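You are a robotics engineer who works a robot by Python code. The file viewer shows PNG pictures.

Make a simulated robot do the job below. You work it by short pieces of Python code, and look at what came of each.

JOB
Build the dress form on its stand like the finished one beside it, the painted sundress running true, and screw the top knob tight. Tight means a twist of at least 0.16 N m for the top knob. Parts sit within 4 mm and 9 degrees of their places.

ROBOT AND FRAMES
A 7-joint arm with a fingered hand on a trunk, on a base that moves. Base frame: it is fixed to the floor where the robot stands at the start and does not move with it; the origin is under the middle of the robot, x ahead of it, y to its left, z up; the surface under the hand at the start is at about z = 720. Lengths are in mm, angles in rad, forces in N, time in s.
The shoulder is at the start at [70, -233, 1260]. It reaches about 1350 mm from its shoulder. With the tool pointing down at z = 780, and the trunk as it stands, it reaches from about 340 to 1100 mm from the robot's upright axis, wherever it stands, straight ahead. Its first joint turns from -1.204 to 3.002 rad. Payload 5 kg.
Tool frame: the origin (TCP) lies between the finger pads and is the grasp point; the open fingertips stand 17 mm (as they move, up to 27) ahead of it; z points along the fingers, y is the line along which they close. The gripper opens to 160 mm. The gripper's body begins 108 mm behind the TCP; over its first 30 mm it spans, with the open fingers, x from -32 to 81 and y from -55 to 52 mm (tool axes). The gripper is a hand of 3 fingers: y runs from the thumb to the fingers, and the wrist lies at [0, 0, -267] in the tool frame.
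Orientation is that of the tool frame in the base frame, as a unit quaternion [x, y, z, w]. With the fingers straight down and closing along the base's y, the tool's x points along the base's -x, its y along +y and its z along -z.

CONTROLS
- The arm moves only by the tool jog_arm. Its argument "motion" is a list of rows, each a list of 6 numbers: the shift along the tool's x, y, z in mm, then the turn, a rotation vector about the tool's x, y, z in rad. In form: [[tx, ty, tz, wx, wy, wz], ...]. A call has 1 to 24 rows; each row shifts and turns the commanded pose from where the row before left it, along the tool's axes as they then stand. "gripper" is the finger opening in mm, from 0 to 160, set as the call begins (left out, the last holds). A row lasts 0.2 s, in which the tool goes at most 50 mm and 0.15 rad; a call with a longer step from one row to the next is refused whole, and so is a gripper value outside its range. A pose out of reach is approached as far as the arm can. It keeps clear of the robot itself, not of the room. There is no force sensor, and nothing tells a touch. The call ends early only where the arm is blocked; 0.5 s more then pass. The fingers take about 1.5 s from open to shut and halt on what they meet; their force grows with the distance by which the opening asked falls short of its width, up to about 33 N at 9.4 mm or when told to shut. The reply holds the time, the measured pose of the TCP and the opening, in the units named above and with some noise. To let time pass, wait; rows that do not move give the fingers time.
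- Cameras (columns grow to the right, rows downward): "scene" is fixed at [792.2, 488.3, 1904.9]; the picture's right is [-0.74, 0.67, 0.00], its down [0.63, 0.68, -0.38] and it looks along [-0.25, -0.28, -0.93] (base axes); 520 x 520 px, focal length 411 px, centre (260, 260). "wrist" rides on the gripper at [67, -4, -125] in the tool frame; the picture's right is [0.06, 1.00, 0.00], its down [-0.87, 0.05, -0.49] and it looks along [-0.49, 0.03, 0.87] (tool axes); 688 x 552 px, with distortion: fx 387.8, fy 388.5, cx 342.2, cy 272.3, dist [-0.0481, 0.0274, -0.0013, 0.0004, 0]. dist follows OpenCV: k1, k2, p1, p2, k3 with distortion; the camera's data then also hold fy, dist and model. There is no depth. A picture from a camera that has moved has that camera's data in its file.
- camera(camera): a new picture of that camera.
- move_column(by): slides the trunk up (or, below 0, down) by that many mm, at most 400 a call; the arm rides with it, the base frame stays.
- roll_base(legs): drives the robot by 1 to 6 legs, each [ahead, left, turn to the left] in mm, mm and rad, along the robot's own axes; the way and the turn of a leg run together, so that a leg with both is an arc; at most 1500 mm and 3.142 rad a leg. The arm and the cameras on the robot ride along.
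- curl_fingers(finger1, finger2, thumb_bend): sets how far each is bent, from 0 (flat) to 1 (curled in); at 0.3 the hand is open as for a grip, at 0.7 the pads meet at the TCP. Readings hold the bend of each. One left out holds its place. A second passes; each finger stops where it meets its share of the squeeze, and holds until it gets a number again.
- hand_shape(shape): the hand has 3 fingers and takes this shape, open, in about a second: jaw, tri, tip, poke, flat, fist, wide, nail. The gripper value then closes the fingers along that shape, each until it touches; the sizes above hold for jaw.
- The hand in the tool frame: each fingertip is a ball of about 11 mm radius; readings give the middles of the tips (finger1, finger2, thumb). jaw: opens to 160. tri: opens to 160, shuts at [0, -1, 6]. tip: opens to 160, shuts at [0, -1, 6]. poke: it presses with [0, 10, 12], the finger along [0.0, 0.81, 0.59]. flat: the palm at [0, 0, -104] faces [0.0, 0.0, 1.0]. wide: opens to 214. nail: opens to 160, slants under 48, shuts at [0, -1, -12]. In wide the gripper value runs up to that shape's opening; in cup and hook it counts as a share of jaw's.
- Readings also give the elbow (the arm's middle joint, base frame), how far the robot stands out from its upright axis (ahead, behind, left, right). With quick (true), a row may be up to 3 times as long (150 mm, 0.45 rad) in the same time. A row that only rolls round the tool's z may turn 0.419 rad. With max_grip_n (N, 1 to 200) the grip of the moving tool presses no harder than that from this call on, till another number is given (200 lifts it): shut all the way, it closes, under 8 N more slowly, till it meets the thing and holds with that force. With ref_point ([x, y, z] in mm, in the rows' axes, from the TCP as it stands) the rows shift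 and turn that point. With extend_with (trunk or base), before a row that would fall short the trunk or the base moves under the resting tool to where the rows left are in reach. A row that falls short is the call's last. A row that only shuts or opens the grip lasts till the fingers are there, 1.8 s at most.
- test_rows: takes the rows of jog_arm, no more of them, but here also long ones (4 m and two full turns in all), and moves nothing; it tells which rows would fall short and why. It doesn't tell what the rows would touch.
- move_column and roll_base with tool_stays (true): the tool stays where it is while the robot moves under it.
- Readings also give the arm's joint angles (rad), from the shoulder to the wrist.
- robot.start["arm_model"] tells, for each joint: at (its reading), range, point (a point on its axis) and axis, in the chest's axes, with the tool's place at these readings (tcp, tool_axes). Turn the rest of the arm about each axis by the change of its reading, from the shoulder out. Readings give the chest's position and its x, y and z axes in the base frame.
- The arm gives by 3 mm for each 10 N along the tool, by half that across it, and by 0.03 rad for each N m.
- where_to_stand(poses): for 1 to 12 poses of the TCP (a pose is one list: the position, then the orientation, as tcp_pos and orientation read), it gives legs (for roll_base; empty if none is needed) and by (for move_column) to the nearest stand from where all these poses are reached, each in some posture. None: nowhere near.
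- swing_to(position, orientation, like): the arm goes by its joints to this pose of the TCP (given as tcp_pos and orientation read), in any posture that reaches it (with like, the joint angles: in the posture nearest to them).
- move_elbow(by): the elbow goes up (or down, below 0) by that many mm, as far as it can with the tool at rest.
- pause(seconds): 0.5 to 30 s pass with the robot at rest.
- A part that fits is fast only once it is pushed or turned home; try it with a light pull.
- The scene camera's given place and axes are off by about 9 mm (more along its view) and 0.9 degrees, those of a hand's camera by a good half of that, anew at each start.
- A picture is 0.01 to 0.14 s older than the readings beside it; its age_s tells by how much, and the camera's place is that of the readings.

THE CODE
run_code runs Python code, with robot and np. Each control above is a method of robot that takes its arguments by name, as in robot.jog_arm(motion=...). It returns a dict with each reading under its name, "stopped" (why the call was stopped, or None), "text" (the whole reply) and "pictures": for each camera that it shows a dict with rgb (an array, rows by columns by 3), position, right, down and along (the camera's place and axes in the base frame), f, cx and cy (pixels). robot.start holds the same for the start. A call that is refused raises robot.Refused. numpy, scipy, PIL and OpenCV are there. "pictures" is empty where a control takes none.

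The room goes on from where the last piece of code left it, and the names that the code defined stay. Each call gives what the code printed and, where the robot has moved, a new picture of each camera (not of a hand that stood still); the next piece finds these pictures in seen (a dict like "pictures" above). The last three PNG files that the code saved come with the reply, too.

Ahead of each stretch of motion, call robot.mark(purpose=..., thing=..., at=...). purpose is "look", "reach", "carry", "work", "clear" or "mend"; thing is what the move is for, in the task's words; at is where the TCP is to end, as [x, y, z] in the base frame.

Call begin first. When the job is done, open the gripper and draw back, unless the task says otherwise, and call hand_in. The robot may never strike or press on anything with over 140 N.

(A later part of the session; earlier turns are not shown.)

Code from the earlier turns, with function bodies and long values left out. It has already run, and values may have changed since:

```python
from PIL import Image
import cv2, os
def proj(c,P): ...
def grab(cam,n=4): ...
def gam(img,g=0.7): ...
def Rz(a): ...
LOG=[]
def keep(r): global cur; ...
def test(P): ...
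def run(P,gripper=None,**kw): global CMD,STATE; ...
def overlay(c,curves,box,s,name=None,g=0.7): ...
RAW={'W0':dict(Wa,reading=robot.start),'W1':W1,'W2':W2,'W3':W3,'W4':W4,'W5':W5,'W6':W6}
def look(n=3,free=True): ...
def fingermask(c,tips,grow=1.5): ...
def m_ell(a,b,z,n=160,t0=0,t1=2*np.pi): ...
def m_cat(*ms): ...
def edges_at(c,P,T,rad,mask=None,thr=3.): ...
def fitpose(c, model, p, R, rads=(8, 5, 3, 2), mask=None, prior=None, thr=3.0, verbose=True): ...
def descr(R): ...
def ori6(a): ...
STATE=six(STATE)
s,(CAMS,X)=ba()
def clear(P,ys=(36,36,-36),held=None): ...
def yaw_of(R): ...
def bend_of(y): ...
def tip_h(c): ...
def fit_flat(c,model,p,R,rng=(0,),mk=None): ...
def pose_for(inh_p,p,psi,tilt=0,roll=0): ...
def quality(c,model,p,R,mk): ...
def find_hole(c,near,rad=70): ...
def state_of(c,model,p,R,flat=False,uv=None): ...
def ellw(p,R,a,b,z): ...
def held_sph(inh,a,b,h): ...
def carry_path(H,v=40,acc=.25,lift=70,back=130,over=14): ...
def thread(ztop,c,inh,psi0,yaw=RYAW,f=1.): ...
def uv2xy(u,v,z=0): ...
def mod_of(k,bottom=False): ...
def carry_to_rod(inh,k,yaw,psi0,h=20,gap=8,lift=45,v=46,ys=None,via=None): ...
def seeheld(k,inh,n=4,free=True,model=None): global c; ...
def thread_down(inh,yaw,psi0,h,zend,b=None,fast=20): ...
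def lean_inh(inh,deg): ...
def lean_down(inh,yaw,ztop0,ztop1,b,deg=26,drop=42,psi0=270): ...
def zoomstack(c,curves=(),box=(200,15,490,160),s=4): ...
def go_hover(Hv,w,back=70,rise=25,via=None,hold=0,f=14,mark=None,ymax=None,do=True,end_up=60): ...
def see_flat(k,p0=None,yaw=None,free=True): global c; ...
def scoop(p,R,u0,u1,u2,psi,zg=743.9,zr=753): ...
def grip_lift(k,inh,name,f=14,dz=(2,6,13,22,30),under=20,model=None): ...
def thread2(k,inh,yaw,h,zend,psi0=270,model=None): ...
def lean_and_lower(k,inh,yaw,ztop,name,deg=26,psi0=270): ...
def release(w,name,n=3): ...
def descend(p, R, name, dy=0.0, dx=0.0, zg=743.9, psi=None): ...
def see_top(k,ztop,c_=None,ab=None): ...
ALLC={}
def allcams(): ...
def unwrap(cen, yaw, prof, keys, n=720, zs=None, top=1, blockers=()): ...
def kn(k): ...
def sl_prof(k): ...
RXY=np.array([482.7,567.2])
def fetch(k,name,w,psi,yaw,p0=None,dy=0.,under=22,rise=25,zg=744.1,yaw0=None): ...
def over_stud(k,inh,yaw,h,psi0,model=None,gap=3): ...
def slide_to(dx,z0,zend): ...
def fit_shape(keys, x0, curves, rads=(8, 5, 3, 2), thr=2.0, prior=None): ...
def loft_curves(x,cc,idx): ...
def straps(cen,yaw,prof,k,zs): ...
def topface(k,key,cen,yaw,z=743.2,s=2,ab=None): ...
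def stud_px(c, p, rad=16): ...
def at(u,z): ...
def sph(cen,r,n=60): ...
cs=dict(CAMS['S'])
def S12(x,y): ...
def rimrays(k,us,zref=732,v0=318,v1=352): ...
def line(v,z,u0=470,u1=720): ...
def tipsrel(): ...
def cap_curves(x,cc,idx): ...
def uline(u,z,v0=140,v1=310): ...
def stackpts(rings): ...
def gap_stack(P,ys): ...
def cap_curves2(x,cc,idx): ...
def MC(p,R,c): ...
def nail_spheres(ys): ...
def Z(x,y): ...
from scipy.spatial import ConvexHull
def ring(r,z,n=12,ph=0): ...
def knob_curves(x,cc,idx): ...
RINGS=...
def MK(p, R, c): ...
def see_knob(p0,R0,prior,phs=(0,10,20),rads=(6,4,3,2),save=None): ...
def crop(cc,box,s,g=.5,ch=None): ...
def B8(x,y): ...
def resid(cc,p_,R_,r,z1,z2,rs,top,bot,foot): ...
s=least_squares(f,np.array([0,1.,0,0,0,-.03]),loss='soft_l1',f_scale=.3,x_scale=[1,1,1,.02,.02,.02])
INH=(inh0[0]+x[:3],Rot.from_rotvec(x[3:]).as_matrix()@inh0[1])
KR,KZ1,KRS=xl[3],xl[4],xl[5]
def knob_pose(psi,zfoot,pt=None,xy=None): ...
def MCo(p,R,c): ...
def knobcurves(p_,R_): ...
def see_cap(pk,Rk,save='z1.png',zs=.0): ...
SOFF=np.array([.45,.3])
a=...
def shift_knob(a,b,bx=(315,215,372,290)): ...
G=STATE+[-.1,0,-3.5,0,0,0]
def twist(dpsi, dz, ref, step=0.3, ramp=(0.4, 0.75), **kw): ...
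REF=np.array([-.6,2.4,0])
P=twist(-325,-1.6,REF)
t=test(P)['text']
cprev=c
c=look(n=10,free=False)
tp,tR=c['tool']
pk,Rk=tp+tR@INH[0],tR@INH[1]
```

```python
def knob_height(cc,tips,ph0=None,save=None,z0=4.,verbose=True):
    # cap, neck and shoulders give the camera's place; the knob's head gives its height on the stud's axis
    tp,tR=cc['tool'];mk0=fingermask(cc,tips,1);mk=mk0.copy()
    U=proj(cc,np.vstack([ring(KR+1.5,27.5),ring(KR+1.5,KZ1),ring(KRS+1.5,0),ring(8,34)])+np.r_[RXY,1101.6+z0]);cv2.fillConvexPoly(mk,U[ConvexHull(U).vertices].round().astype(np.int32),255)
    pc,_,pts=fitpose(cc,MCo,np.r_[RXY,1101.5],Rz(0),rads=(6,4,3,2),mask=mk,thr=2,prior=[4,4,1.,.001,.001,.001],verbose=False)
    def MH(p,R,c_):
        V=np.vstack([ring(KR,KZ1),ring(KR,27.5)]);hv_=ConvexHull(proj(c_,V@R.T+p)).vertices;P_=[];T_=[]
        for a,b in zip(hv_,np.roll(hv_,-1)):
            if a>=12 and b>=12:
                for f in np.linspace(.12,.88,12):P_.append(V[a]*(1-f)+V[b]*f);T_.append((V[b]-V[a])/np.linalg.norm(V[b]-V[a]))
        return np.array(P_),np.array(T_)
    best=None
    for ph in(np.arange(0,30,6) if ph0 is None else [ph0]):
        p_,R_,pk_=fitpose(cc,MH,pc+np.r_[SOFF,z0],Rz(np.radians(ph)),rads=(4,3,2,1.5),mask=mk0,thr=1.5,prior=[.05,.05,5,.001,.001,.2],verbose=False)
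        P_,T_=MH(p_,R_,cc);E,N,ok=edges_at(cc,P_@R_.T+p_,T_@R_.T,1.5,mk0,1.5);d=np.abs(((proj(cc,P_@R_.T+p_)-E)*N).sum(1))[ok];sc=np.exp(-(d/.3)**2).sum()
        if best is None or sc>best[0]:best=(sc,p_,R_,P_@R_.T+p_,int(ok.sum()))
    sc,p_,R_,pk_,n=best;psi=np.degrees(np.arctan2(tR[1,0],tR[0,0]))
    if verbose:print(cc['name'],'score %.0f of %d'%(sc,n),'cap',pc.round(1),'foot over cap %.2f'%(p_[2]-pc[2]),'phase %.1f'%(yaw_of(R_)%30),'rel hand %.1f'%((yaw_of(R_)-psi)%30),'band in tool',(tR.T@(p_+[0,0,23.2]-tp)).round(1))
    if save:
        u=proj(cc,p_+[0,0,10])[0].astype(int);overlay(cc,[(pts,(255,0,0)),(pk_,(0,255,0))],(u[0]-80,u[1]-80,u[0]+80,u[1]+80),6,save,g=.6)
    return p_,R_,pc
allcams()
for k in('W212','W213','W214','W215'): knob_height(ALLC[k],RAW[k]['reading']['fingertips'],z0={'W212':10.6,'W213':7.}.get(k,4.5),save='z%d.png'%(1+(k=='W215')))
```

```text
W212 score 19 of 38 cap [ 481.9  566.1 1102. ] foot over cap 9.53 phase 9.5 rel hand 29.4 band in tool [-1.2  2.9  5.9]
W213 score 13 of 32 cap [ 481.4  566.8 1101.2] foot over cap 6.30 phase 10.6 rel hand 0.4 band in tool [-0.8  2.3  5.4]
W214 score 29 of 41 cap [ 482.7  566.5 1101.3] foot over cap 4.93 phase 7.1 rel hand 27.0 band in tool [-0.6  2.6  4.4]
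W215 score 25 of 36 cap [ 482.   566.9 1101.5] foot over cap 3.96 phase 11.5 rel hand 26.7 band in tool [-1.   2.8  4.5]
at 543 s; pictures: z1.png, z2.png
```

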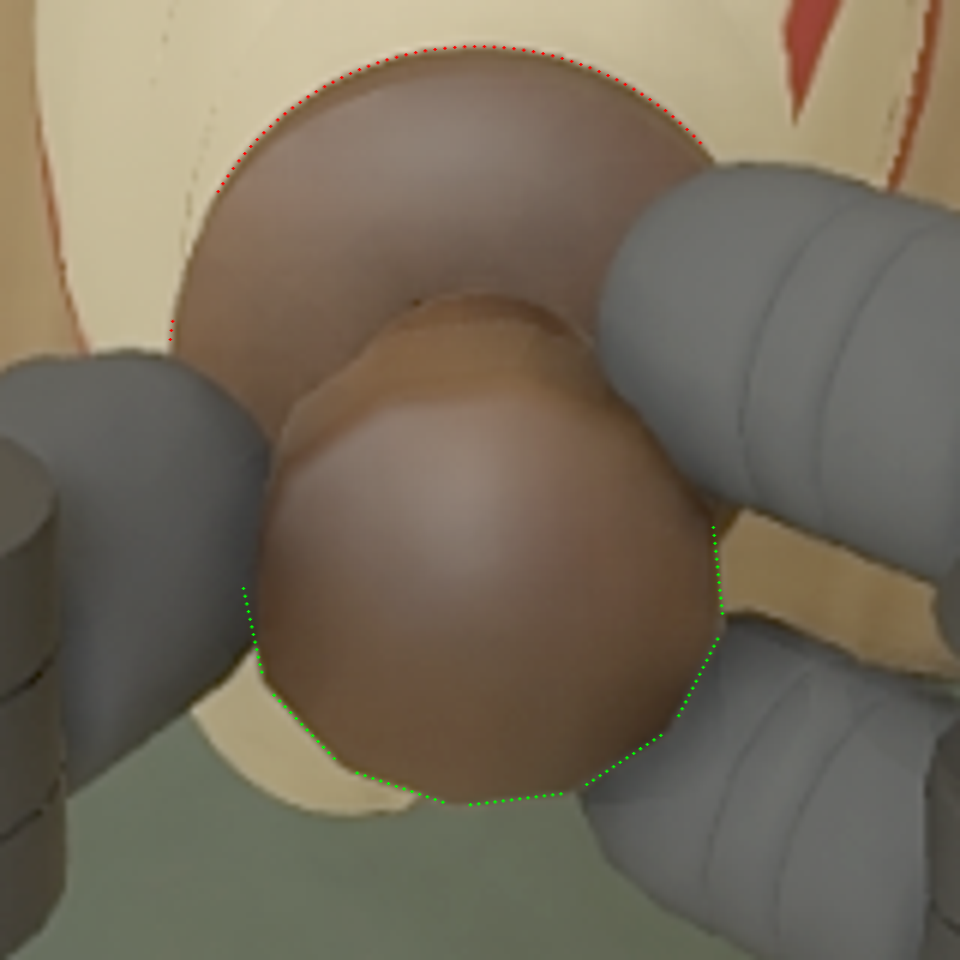

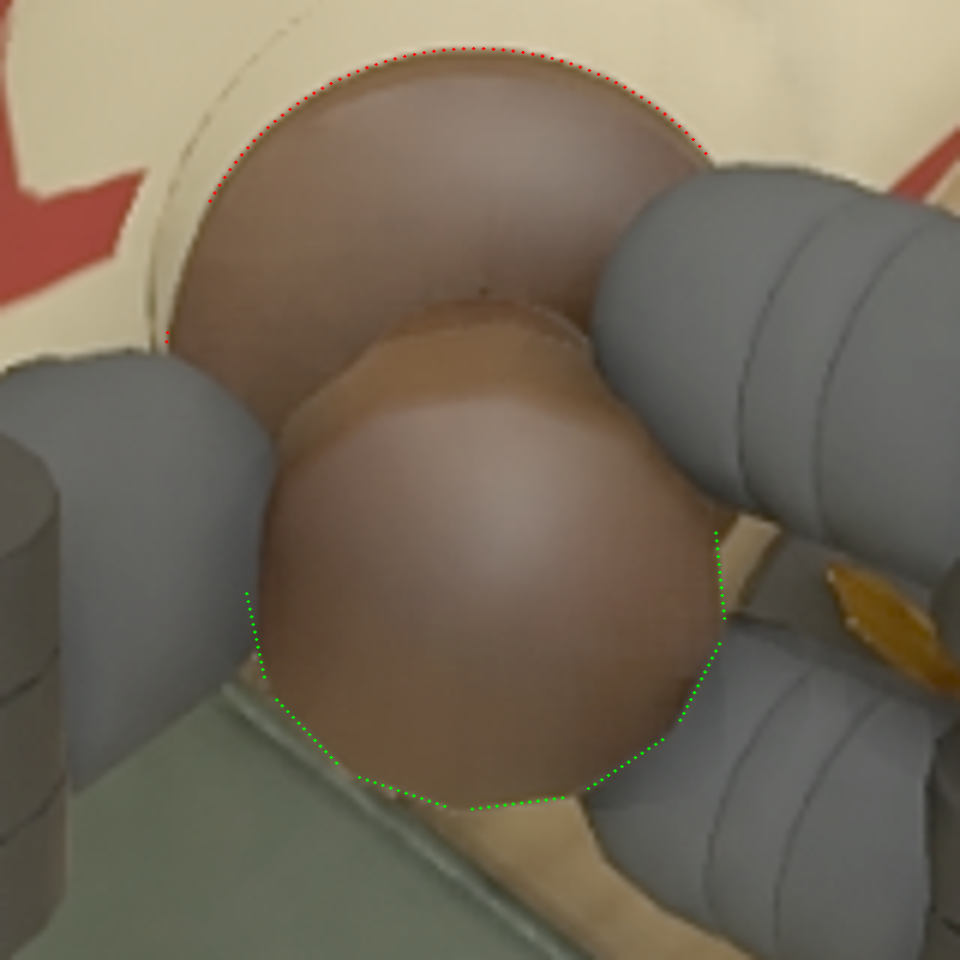

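```python
REF=np.array([-.5,2.6,0])
def stroke(dz_up,f,psi_hi=465,psi_lo=133,feed=-1.3,z0=3.,dxy=(0,0)):
    global c
    P=twist(psi_hi-STATE[3],dz_up,REF,step=.4,ramp=(.3,.7));P[:,:2]+=np.outer(np.linspace(0,1,len(P)),dxy);P=np.vstack([[STATE],P]);t=test(P)['text'];assert 'every row' in t and len(P)<=24,t
    robot.mark(purpose='reach',thing='top knob',at=P[-1,:3].tolist());run(P,gripper=35)
    c=look(n=10);a=knob_height(c,cur['fingertips'],z0=z0+1)
    return a
def turn(f,dpsi,feed,z0,step=.33,close=True):
    global c
    P=twist(dpsi,feed,REF,step=step);P=np.vstack([[STATE]*2,P]) if close else P;t=test(P)['text'];assert 'every row' in t and len(P)<=24,t
    robot.mark(purpose='work',thing='top knob',at=P[-1,:3].tolist());run(P,gripper=4 if close else None,max_grip_n=f)
    c=look(n=10,free=False);return knob_height(c,cur['fingertips'],z0=z0,save='z1.png')
pk,Rk,pc=stroke(2.4,16,z0=3.)
tp,tR=c['tool'];bc=tR.T@(pk+[0,0,23.2]-tp)
if np.abs(bc-[-.5,2.6,5.8]).max()<1.8: pk,Rk,pc=turn(16,-332,-1.3,3.)
```

```text
t 548.4 pos [ 479.9  568.6 1134. ] err [-1.   2.3  1. ] rot err mrad [ 1.2  1.6 -0.8] w 34.8 q [2.192, 0.379, -2.0, 2.361, -1.044, 0.281, -2.892] elbow [544.2, 192.0, 1690.3]
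W216 pose err [-1.   1.9  0.8] [ 1.5  2.5 -0.6] tips [[14.7, 27.6, 6.9], [-14.7, 27.4, 5.8], [-1.0, -31.4, 4.8]]
W216 score 60 of 76 cap [ 481.8  567.5 1101.1] foot over cap 3.84 phase 12.5 rel hand 27.5 band in tool [-1.   2.   5.6]
t 553.6 pos [ 479.7  565.6 1132.4] err [-1.6  0.5  0.7] rot err mrad [-1.   2.6  1.3] w 18.7 q [2.068, 0.421, -1.861, 2.358, -1.201, 0.267, 2.887] elbow [574.2, 174.8, 1634.2]
W217 pose err [-1.5  0.5  1.1] [-1.4  3.1  3. ] tips [[14.9, 19.1, 5.5], [-15.1, 20.0, 5.3], [0.1, -21.2, 3.7]]
W217 score 21 of 34 cap [ 482.1  566.6 1101. ] foot over cap 2.93 phase 16.6 rel hand 3.4 band in tool [-0.9  2.8  5.6]
at 554 s; pictures: scene, wrist, z1.png
```

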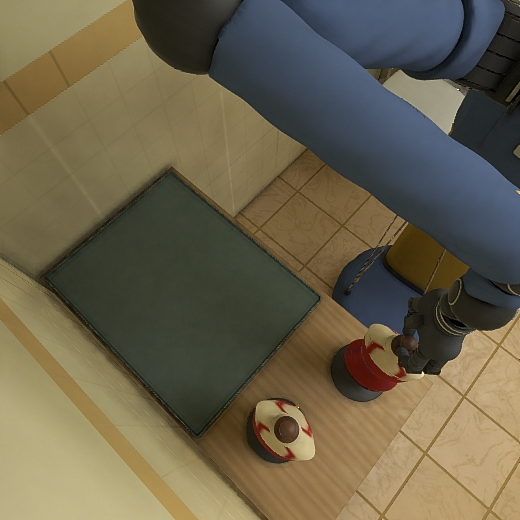

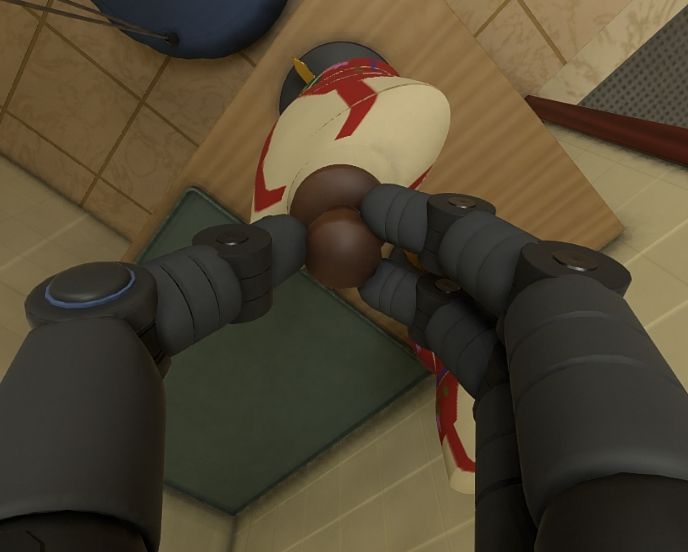

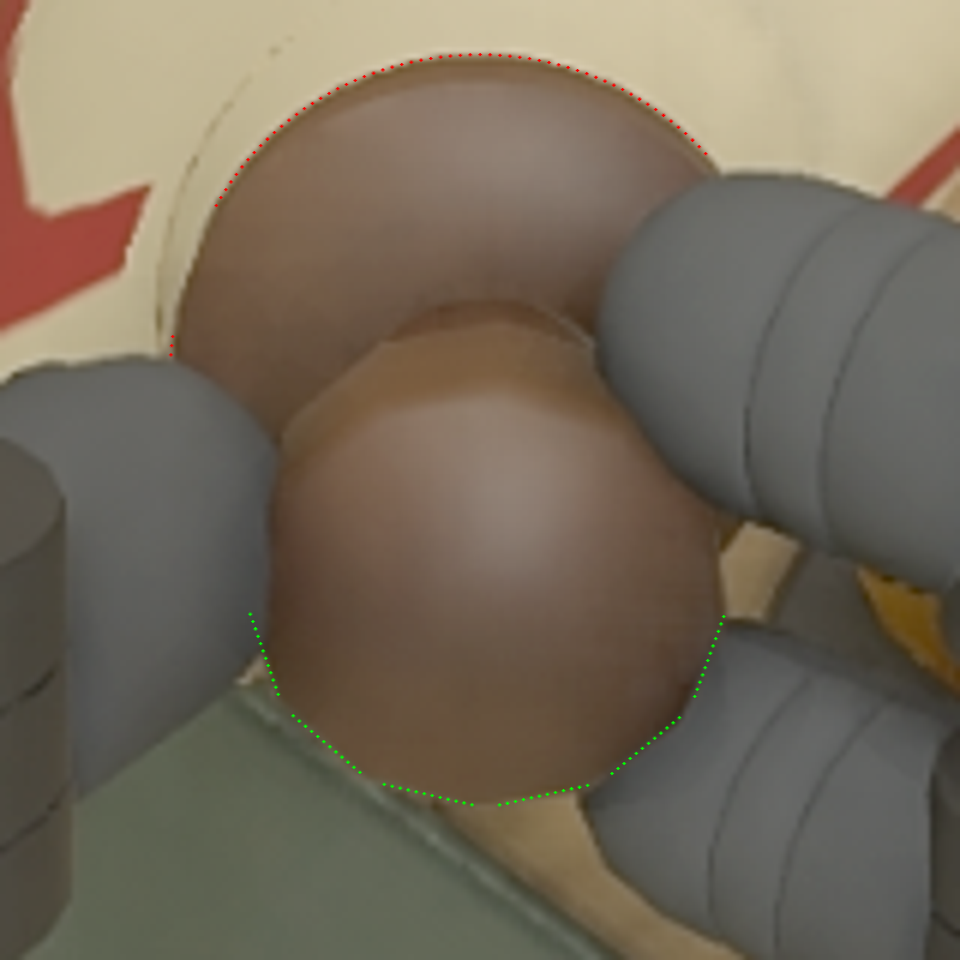

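```python
def cycle(z0,f=16,dpsi=-332):
    tp,tR=c['tool'];bc=tR.T@(pk+[0,0,23.2]-tp)
    a=stroke(float(np.clip(6.0-bc[2],-1,2)),f,z0=z0);tp,tR=c['tool'];bc=tR.T@(a[0]+[0,0,23.2]-tp)
    assert np.abs(bc-[-.5,2.6,5.8]).max()<1.8,bc
    return turn(f,dpsi,dpsi/332*1.1,z0)
h0=pk[2]-pc[2]
pk,Rk,pc=cycle(2.)
h1=pk[2]-pc[2]
if h0-h1>.6 and h1>1.5: pk,Rk,pc=cycle(1.)
```

```text
t 559.1 pos [ 479.5  566.9 1130.9] err [-1.4  0.6 -1.2] rot err mrad [ 3.2 -2.4 -0.8] w 34.3 q [2.192, 0.375, -2.009, 2.363, -1.037, 0.271, -2.89] elbow [547.5, 193.8, 1689.4]
W218 pose err [-0.7  1.1 -0.8] [ 2.6 -1.8 -0.8] tips [[14.7, 28.4, 5.6], [-15.1, 27.3, 7.0], [-0.7, -29.8, 5.0]]
W218 score 53 of 72 cap [ 481.8  566.9 1100.7] foot over cap 2.96 phase 12.8 rel hand 27.9 band in tool [-0.7  1.8  4.4]
t 564.4 pos [ 478.7  564.4 1130.7] err [-2.6 -0.7 -0.3] rot err mrad [-0.8 -1.8 -0.5] w 21.2 q [2.068, 0.419, -1.866, 2.36, -1.196, 0.26, 2.89] elbow [574.6, 176.3, 1631.1]
W219 pose err [-2.6 -0.1 -1. ] [-0.5  0.  -0.3] tips [[15.2, 19.1, 6.6], [-14.8, 20.1, 6.5], [-0.2, -21.3, 3.9]]
W219 score 27 of 36 cap [ 480.6  565.9 1101.3] foot over cap 1.71 phase 12.1 rel hand 29.1 band in tool [-0.8  2.6  3.7]
t 569.3 pos [ 480.4  567.6 1130.3] err [-0.5  1.3 -2.7] rot err mrad [ 4.4 -0.8  0.4] w 35.3 q [2.189, 0.377, -2.005, 2.363, -1.04, 0.272, -2.89] elbow [547.1, 195.3, 1687.7]
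W220 pose err [-0.6  1.2 -2.4] [ 3.6 -0.8 -0.2] tips [[14.9, 27.8, 6.0], [-14.7, 27.6, 5.9], [0.4, -29.2, 5.0]]
W220 score 53 of 72 cap [ 482.4  566.6 1100.7] foot over cap 2.03 phase 12.1 rel hand 27.1 band in tool [-1.3  2.3  4.7]
t 574.6 pos [ 479.7  566.2 1130.8] err [-1.6  1.1 -1.1] rot err mrad [ 0.8  1.8 -3.1] w 20.4 q [2.072, 0.421, -1.864, 2.36, -1.196, 0.264, 2.896] elbow [574.5, 171.9, 1632.0]
W221 pose err [-2.   0.7 -1.4] [-0.8  2.1 -3.5] tips [[14.5, 17.4, 4.9], [-15.1, 21.3, 5.8], [0.2, -21.2, 3.8]]
W221 score 31 of 42 cap [ 481.7  566.6 1101.6] foot over cap 0.82 phase 13.2 rel hand 0.4 band in tool [-1.2  2.9  4.8]
at 575 s; pictures: scene, wrist, z1.png
```

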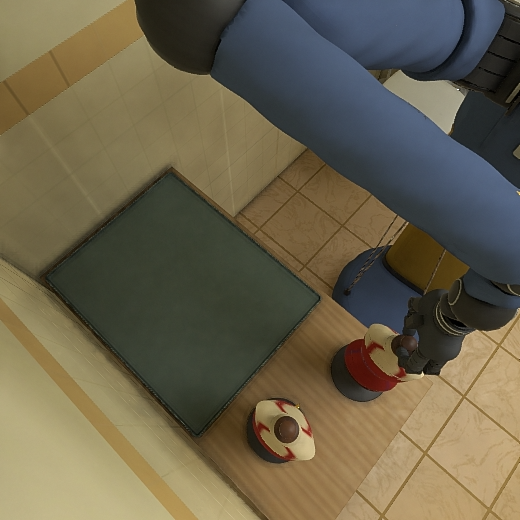

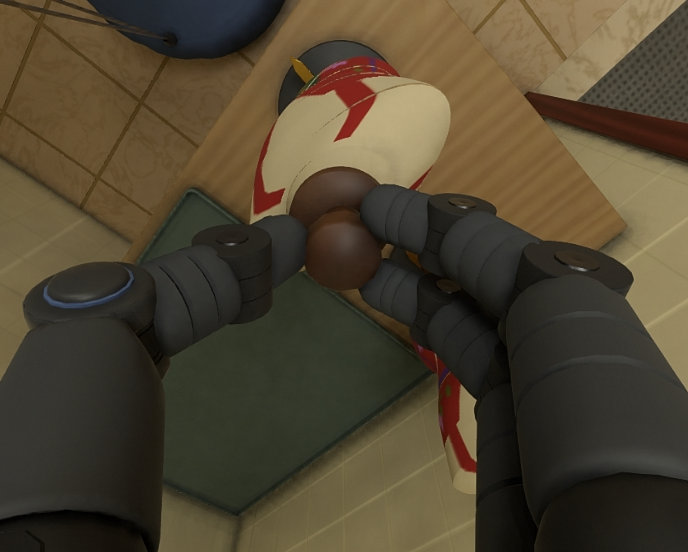

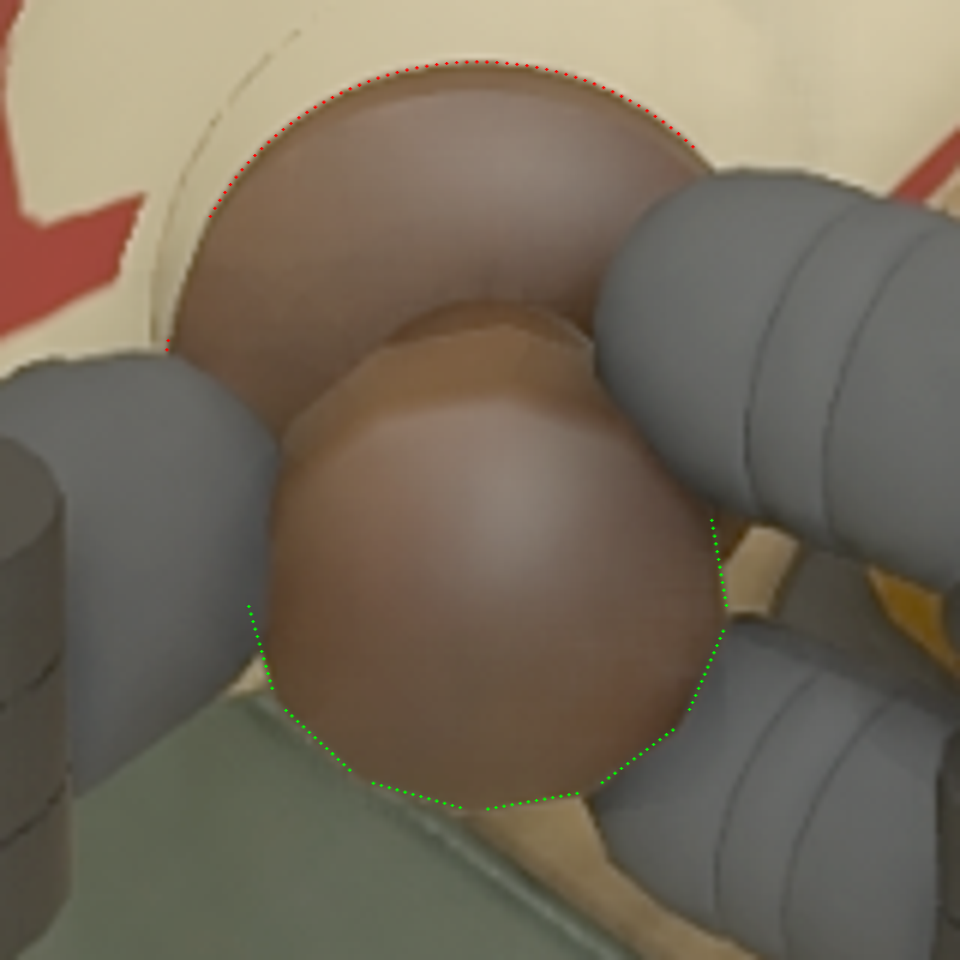

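```python
tp,tR=c['tool'];bc=tR.T@(pk+[0,0,23.2]-tp)
pk,Rk,pc=stroke(float(np.clip(6.2-bc[2],-1,2)),30,z0=0.)
tp,tR=c['tool'];bc=tR.T@(pk+[0,0,23.2]-tp);assert np.abs(bc-[-.5,2.6,5.8]).max()<1.8,bc
pk,Rk,pc=turn(30,-225,-.7,.4,step=.28)
```

```text
t 579.8 pos [ 480.8  567.9 1131.1] err [-0.1  1.6 -2.2] rot err mrad [ 1.6 -1.2 -0.8] w 36.8 q [2.194, 0.375, -2.011, 2.363, -1.033, 0.272, -2.89] elbow [549.5, 194.4, 1686.6]
W222 pose err [-0.3  1.  -2.4] [ 2.  -0.7 -0.8] tips [[14.9, 27.8, 5.6], [-15.4, 28.4, 5.7], [-0.4, -30.3, 5.5]]
W222 score 62 of 81 cap [ 482.6  566.3 1101. ] foot over cap 1.08 phase 12.5 rel hand 27.5 band in tool [-1.3  2.1  5.6]
t 584.5 pos [ 481.7  567.3 1131.9] err [-3.8  2.5 -0.7] rot err mrad [ 5.9  5.7 -1.7] w 16.5 q [2.105, 0.415, -1.908, 2.353, -1.147, 0.269, 1.016] elbow [567.5, 176.2, 1650.7]
W223 pose err [-3.3  3.   0.5] [ 6.3  4.7 -1.7] tips [[15.1, -0.6, -1.3], [-15.4, 28.4, 8.1], [-0.1, -13.0, 1.7]]
W223 score 20 of 26 cap [ 482.4  565.7 1101.4] foot over cap 0.14 phase 8.1 rel hand 8.2 band in tool [ 1.3 -1.5  8.3]
at 585 s; pictures: scene, wrist, z1.png
```

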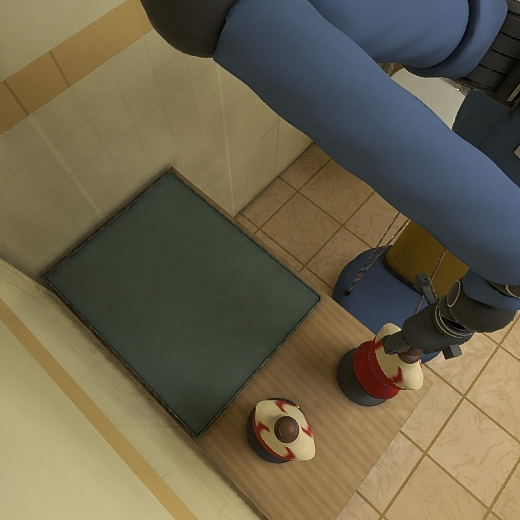

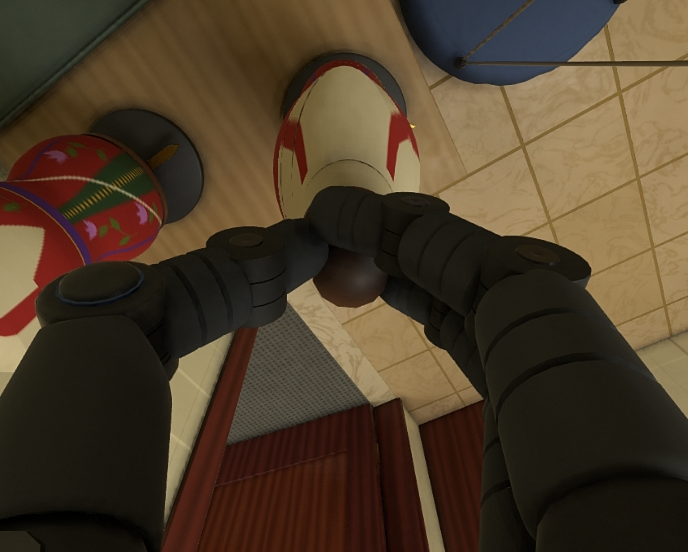

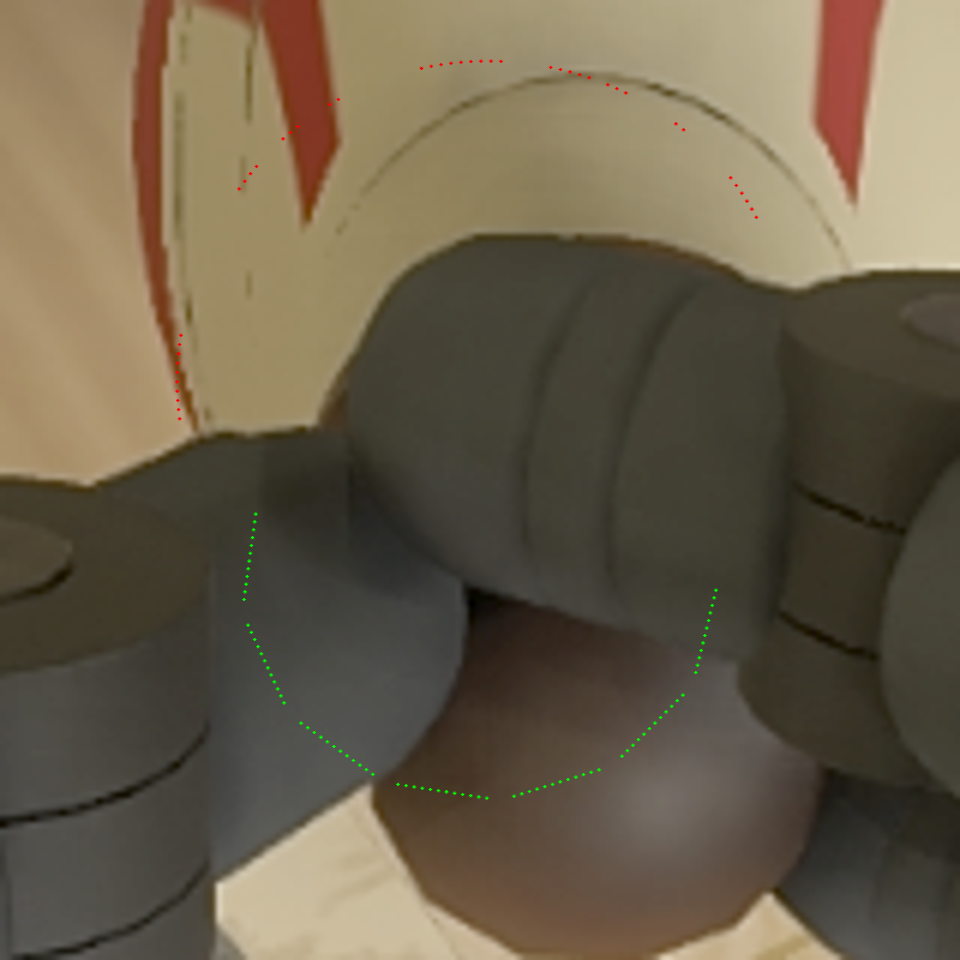

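```python
s2,_=grab('scene',10)
cs2=dict(CAMS['S']);cs2['rgb']=s2['rgb'];cs2.pop('_f',None)
bx=(315,305,455,425)
a=np.array(Image.fromarray(gam(s['rgb'] if isinstance(s,dict) else cs['rgb'],.7)).crop(bx).resize((700,600),Image.BICUBIC));b_=np.array(Image.fromarray(gam(s2['rgb'],.7)).crop(bx).resize((700,600),Image.BICUBIC))
Image.fromarray(np.hstack([a,b_])).save('z1.png')
Image.fromarray(gam(c['rgb'],.6)[30:330,220:470]).resize((1000,1200),Image.BICUBIC).save('z2.png')
print(cur['text'] if 'text' in cur else cur)
```

```text
Traceback (most recent call last):
  File "code248", line 4, in <module>
    a=np.array(Image.fromarray(gam(s['rgb'] if isinstance(s,dict) else cs['rgb'],.7)).crop(bx).resize((700,600),Image.BICUBIC));b_=np.array(Image.fromarray(gam(s2['rgb'],.7)).crop(bx).resize((700,600),Image.BICUBIC))
                                   ~^^^^^^^
KeyError: 'rgb'
at 585 s; pictures: none, as the robot has not moved
```

```python
a=np.array(Image.fromarray(gam(cs['rgb'],.7)).crop(bx).resize((700,600),Image.BICUBIC));b_=np.array(Image.fromarray(gam(s2['rgb'],.7)).crop(bx).resize((700,600),Image.BICUBIC))
Image.fromarray(np.hstack([a,b_])).save('z1.png')
Image.fromarray(gam(c['rgb'],.6)[30:330,220:470]).resize((1000,1200),Image.BICUBIC).save('z2.png')
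print(cur['text'] if 'text' in cur else cur)
```

```text
time_s: 584.5
tcp_pos: [481.7, 567.3, 1131.9]
orientation: [-0.499, 0.866, 0.004, -0.001]
width: 16.5
shape: jaw
bend: [0.75, 0.61, 0.67]
fingertips: [[15.1, -0.6, -1.3], [-15.4, 28.4, 8.1], [-0.1, -13.0, 1.7]]
joint angles: [2.105, 0.415, -1.908, 2.353, -1.147, 0.269, 1.016]
elbow: [567.5, 176.2, 1650.7]
joints allow a turn about the tool's z of: [1.92, -4.014]
trunk travel left (down, up): [-780.0, 160.0]
robot x, y, heading: [-21.8, 518.2, 0.156]
stands out: [628.0, 280.0, 280.0, 521.0]
chest position: [-17.0, 516.9, 1391.2]
chest axes: [[0.9888, 0.1492, -0.0035], [-0.1492, 0.9888, 0.002], [0.0037, -0.0015, 1.0]]
at 585 s; pictures: z1.png, z2.png
```

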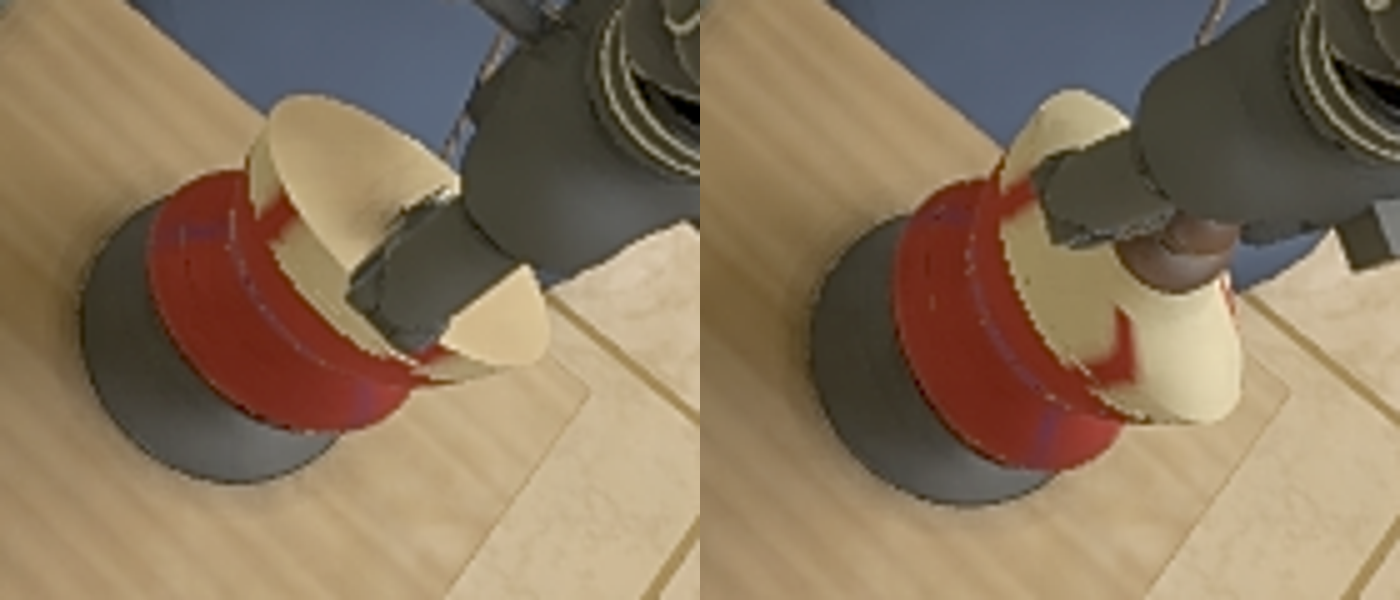

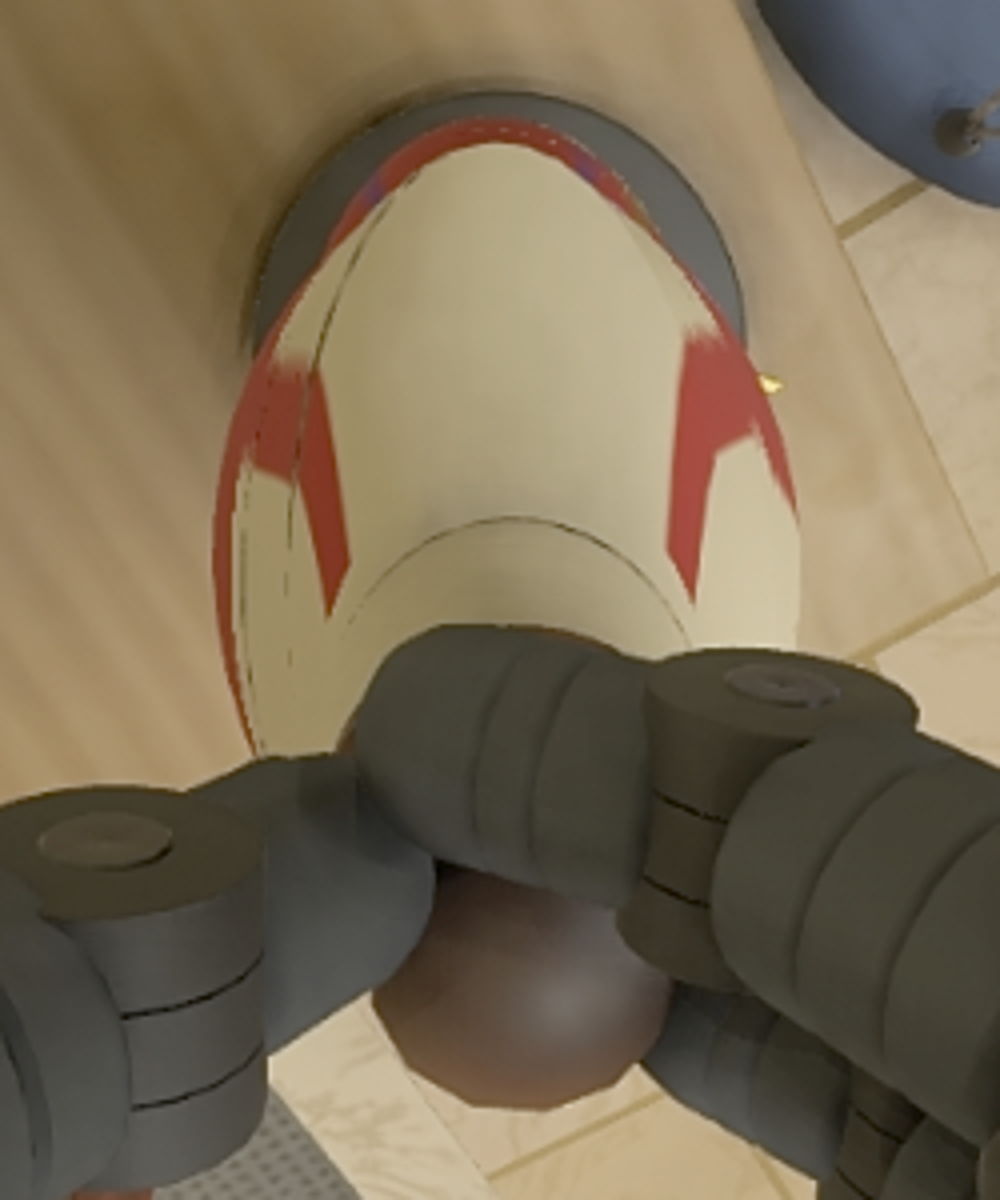

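```python
allcams()
def disc_curves(x,cc,idx):
    cx,cy,r,z=x;P_,T_=m_ell(r,r,z,180);return P_+[cx,cy,0],T_,None
xd,n=fit_shape(['W0','W1','W2'],[483,567,80,730],disc_curves,rads=(8,5,3,2),prior=[5,5,10,10]);print('base before',xd.round(1),n)
def see_base(cc,p0,mk=None,side=None,pr=[30,30,.01,.0001,.0001,.0001]):
    def MB(p,R,c_):
        P_,T_=m_ell(xd[2],xd[2],0,240);W_=P_@R.T+p
        U=proj(c_,stackpts(RINGS[:5]+[(1090,23,23),(1101,23,23)])*[1,1,1]-np.r_[RXY,0]+np.r_[p[:2],0]);hull=U[ConvexHull(U).vertices].astype(np.float32);uv=proj(c_,W_)
        k=np.array([cv2.pointPolygonTest(hull,(float(a),float(b)),True)<-2 for a,b in uv]);return P_[k],T_[k]
    return fitpose(cc,MB,p0,Rz(0),rads=(8,5,3,2),mask=mk,thr=2,prior=pr)
for nm,cc,p0 in(('scene before',cs,[483,567]),('scene now',cs2,[480,589]),('W221',ALLC['W221'],[483,567]),('W223',ALLC['W223'],[480,589])):
    p_,R_,pts=see_base(cc,np.r_[p0,xd[3]].astype(float));print(nm,p_.round(1))
ptsB=pts;PB=p_
cc=ALLC['W223']
def MS(p,R,c_):
    Pt,Tt=m_ell(30,25,0,200);Pb,Tb=m_ell(70.1,31,-20,240);e=R.T@(c_['position']-p)
    kt=(Pt[:,:2]@e[:2])/np.linalg.norm(Pt[:,:2],axis=1)/np.linalg.norm(e[:2])>.5;kb=(Pb[:,1]*np.sign(e[1])>-5)
    return m_cat((Pt[kt],Tt[kt]),(Pb[kb],Tb[kb]))
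best=None
for y0 in(-24,-28,-32):
  for d in([8,10],[4,14],[0,16]):
    p_,R_,pts=fitpose(cc,MS,np.r_[RXY+np.array(d),1069.4],Rz(np.radians(y0)),rads=(10,6,4,3,2),mask=cc['mk'],thr=2,prior=[10,10,2,.02,.02,.2],verbose=False);q=quality(cc,MS,p_,R_,cc['mk'])
    if best is None or q>best[0]:best=(q,p_,R_,pts)
q,p_,R_,pts=best;print('shoulders Q %.2f'%q,p_.round(1),descr(R_))
overlay(cc,[(ptsB,(0,255,255)),(pts,(0,0,255))],(220,30,470,330),4,'z2.png',g=.6);
```

```text
base before [482.  564.5  79.7 731.6] [159, 169, 172]
fit n 118 med 0.09 inl 1.00 sd [0.1 0.2 0.  0.  0.  0. ]
scene before [483.6 566.5 731.6]
fit n 119 med 0.11 inl 0.97 sd [0.2 0.2 0.  0.  0.  0. ]
scene now [479.8 585.9 731.6]
fit n 76 med 0.07 inl 0.99 sd [0.1 0.1 0.  0.  0.  0. ]
W221 [480.1 568.2 731.6]
fit n 72 med 0.54 inl 0.61 sd [0.2 0.1 0.  0.  0.  0. ]
W223 [478.9 581.8 731.6]
shoulders Q 0.75 [ 480.8  580.2 1070.9] tilt x,y (deg) [ 0.3 -1.5] yaw -24.0
at 585 s; pictures: z2.png
```

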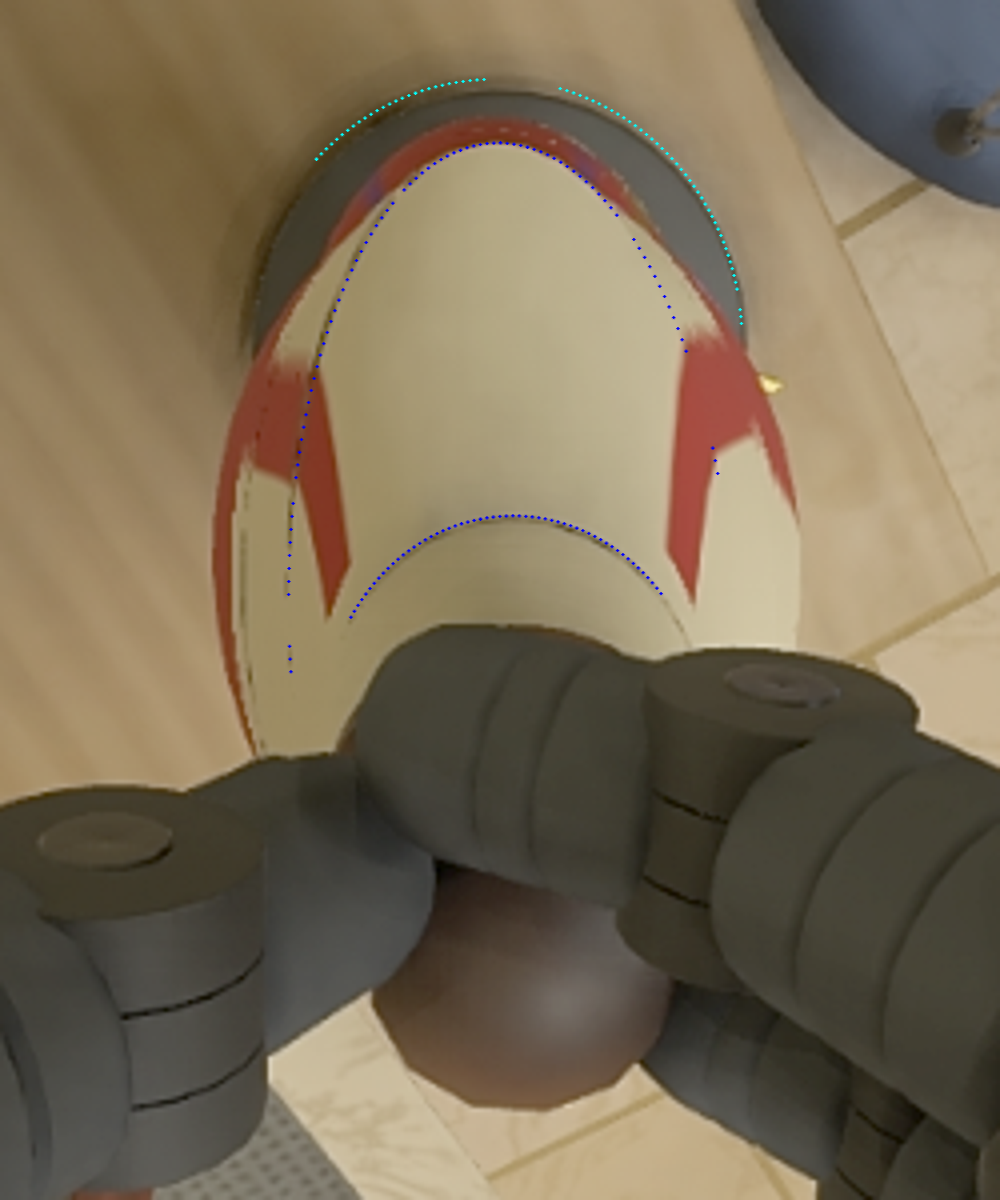

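```python
REF=np.array([1.5,2.4,0])
cen=np.array([480.,585.]);G=STATE.copy();G[:2]=cen-(ori6(STATE)@REF)[:2]-np.array([-1.2,1.]);G[2]-=.5
rows=[STATE+[-2,2,0,0,0,0],STATE+[-4,4.5,0,0,0,0]];rows+=[rows[1]+(G-rows[1])*f for f in(.3,.7,1)]
print(np.array(rows).round(1))
robot.mark(purpose='mend',thing='top knob',at=G[:3].tolist())
run(np.array(rows),gripper=42,max_grip_n=16)
keep(robot.pause(seconds=1.0))
c=look(n=10)
RXY0=RXY.copy() if hasattr(RXY,'copy') else np.array(RXY);RXY=cen.copy()
pk,Rk,pc=knob_height(c,cur['fingertips'],z0=.3,save='z1.png')
s3,_=grab('scene',10);cs3=dict(CAMS['S']);cs3['rgb']=s3['rgb'];cs3.pop('_f',None)
print(see_base(cs3,np.r_[480,586,xd[3]])[0])
```

```text
[[ 483.5  566.8 1132.6  240.     0.     0. ]
 [ 481.5  569.3 1132.6  240.     0.     0. ]
 [ 482.3  573.7 1132.4  240.     0.     0. ]
 [ 483.3  579.7 1132.2  240.     0.     0. ]
 [ 484.   584.1 1132.1  240.     0.     0. ]]
t 585.9 pos [ 482.4  584.3 1131.5] err [-1.6  0.2 -0.6] rot err mrad [-1.7 -1.  -1.7] w 42.4 q [2.096, 0.374, -1.897, 2.33, -1.154, 0.269, 1.035] elbow [572.3, 201.1, 1648.9]
W224 pose err [-1.1  0.5 -0.7] [-1.9 -1.9 -0.2] tips [[14.6, 31.3, 6.3], [-15.1, 31.4, 6.0], [0.4, -33.8, 5.4]]
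W224 score 71 of 83 cap [ 478.6  586.3 1101.4] foot over cap 0.26 phase 13.2 rel hand 13.2 band in tool [0.2 4.4 6.4]
fit n 119 med 0.09 inl 0.98 sd [0.2 0.2 0.  0.  0.  0. ]
[480.3 586.1 731.6]
at 587 s; pictures: scene, wrist, z1.png
```

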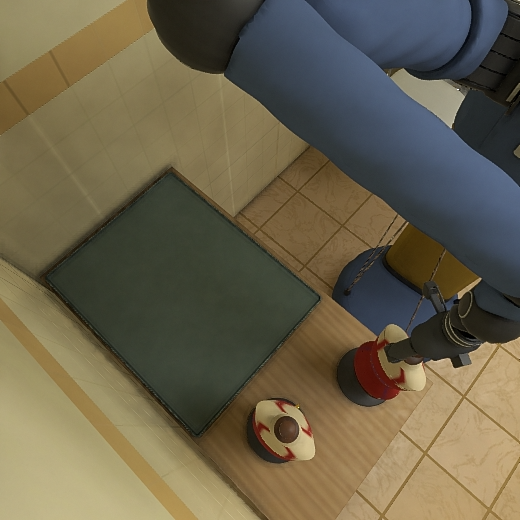

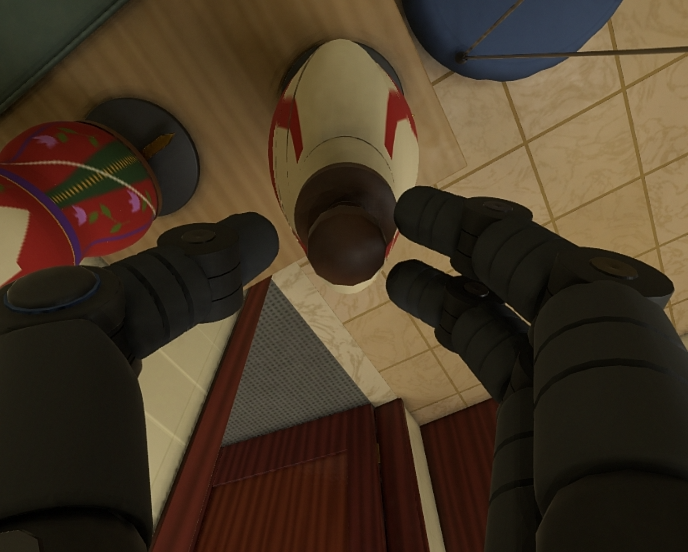

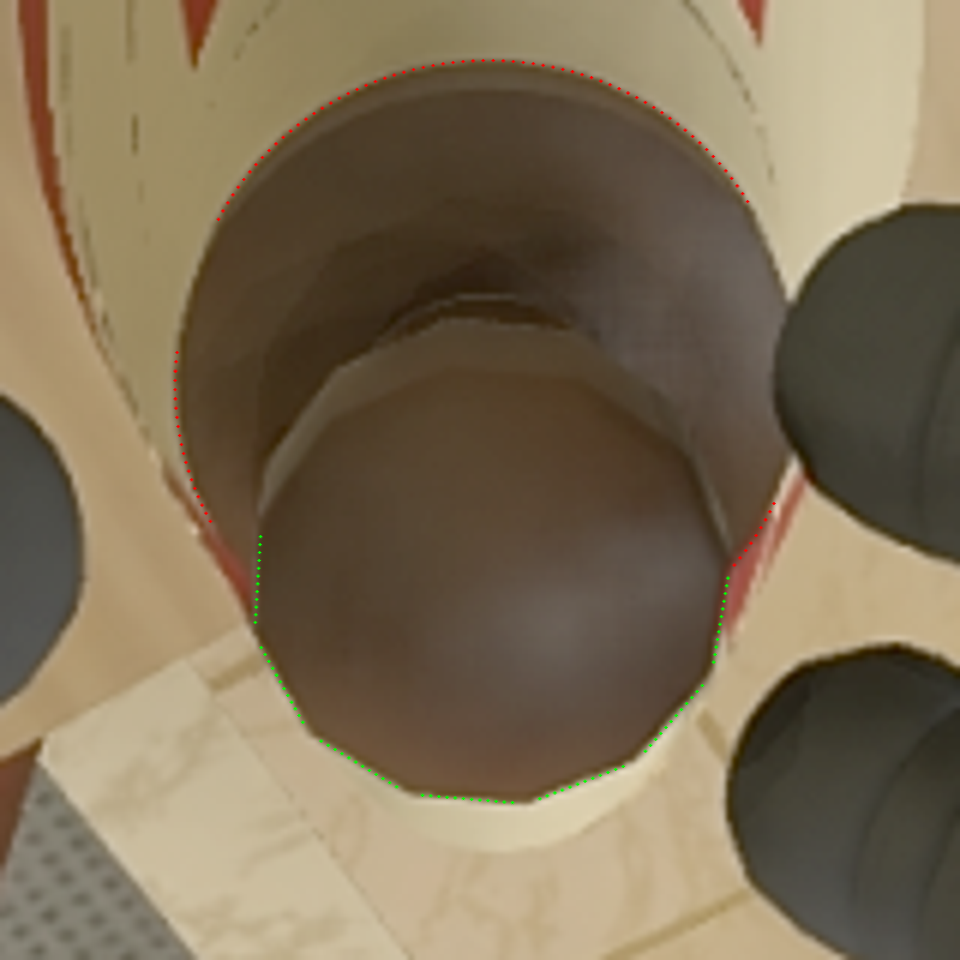

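```python
D=[(l['bend'][j],abs(l['fingertips'][j][1]),j) for l in LOG if 'bend' in l and 'fingertips' in l and l.get('shape')=='jaw' for j in range(3) if .56<l['bend'][j]<.72]
D=np.array(D)
for nm,k in(('fingers',D[:,2]<2),('thumb',D[:,2]==2)):
    co=np.polyfit(D[k,0],D[k,1],1);print(nm,k.sum(),co,[(b,round(float(D[k&(D[:,0]==b),1].mean()),1),int((k&(D[:,0]==b)).sum())) for b in np.unique(D[k,0])])
def see_body(cc,mk=None,y0s=(-24,),p0=None):
    mk=fingermask(cc,cur['fingertips'],1).copy() if mk is None else mk
    p0=np.r_[RXY,1069.4] if p0 is None else p0
    U=proj(cc,np.vstack([ring(24,1089),ring(24,1098),ring(16,1129)])+np.r_[p0[:2],0]);cv2.fillConvexPoly(mk,U[ConvexHull(U).vertices].round().astype(np.int32),255)
    def MS(p,R,c_):
        Pt,Tt=m_ell(30,25,0,200);Pb,Tb=m_ell(70.1,31,-20,300);return m_cat((Pt,Tt),(Pb,Tb))
    best=None
    for y0 in y0s:
        p_,R_,pts=fitpose(cc,MS,p0.copy(),Rz(np.radians(y0)),rads=(5,3,2),mask=mk,thr=2,prior=[2,2,.7,.002,.002,.2],verbose=False);q=quality(cc,MS,p_,R_,mk)
        if best is None or q>best[0]:best=(q,p_,R_,pts)
    print('shoulders Q %.2f'%best[0],best[1].round(1),descr(best[2]));return best
q,p_,R_,pts=see_body(c,y0s=(-20,-24,-28))
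overlay(c,[(pts,(0,0,255))],(220,30,470,330),4,'z2.png',g=.6);
allcams()
for k in('W207','W216','W218','W220','W222'):
    print(k,end=' ');see_body(ALLC[k],ALLC[k]['mk'].copy(),y0s=(0,-3),p0=np.r_[RXY0,1069.4])
```

```text
fingers 88 [-203.9  153.1] [(np.float64(0.57), 37.1, 11), (np.float64(0.58), 34.8, 7), (np.float64(0.59), 32.9, 12), (np.float64(0.6), 30.9, 8), (np.float64(0.61), 28.2, 20), (np.float64(0.62), 27.5, 6), (np.float64(0.65), 20.2, 15), (np.float64(0.66), 18.9, 5), (np.float64(0.67), 16.1, 1), (np.float64(0.69), 13.1, 3)]
thumb 44 [-215.7  161. ] [(np.float64(0.57), 38.4, 5), (np.float64(0.58), 35.2, 7), (np.float64(0.59), 32.7, 3), (np.float64(0.6), 31.4, 4), (np.float64(0.61), 30.2, 8), (np.float64(0.62), 28.9, 2), (np.float64(0.65), 20.8, 10), (np.float64(0.67), 15.9, 5)]
shoulders Q 0.69 [ 478.4  586.  1069.2] tilt x,y (deg) [-0.1 -0.1] yaw -24.0
W207 shoulders Q 0.60 [ 482.9  567.2 1069.4] tilt x,y (deg) [ 0.1 -0.1] yaw -0.9
W216 shoulders Q 0.62 [ 481.9  567.7 1068.9] tilt x,y (deg) [0.  0.2] yaw -0.9
W218 shoulders Q 0.62 [ 481.9  567.1 1068.5] tilt x,y (deg) [-0.   0.3] yaw -0.9
W220 shoulders Q 0.66 [ 482.5  566.9 1068.4] tilt x,y (deg) [-0.   0.2] yaw -1.0
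W222 shoulders Q 0.64 [ 482.7  566.6 1068.8] tilt x,y (deg) [-0.   0.2] yaw -1.0
at 587 s; pictures: z2.png
```

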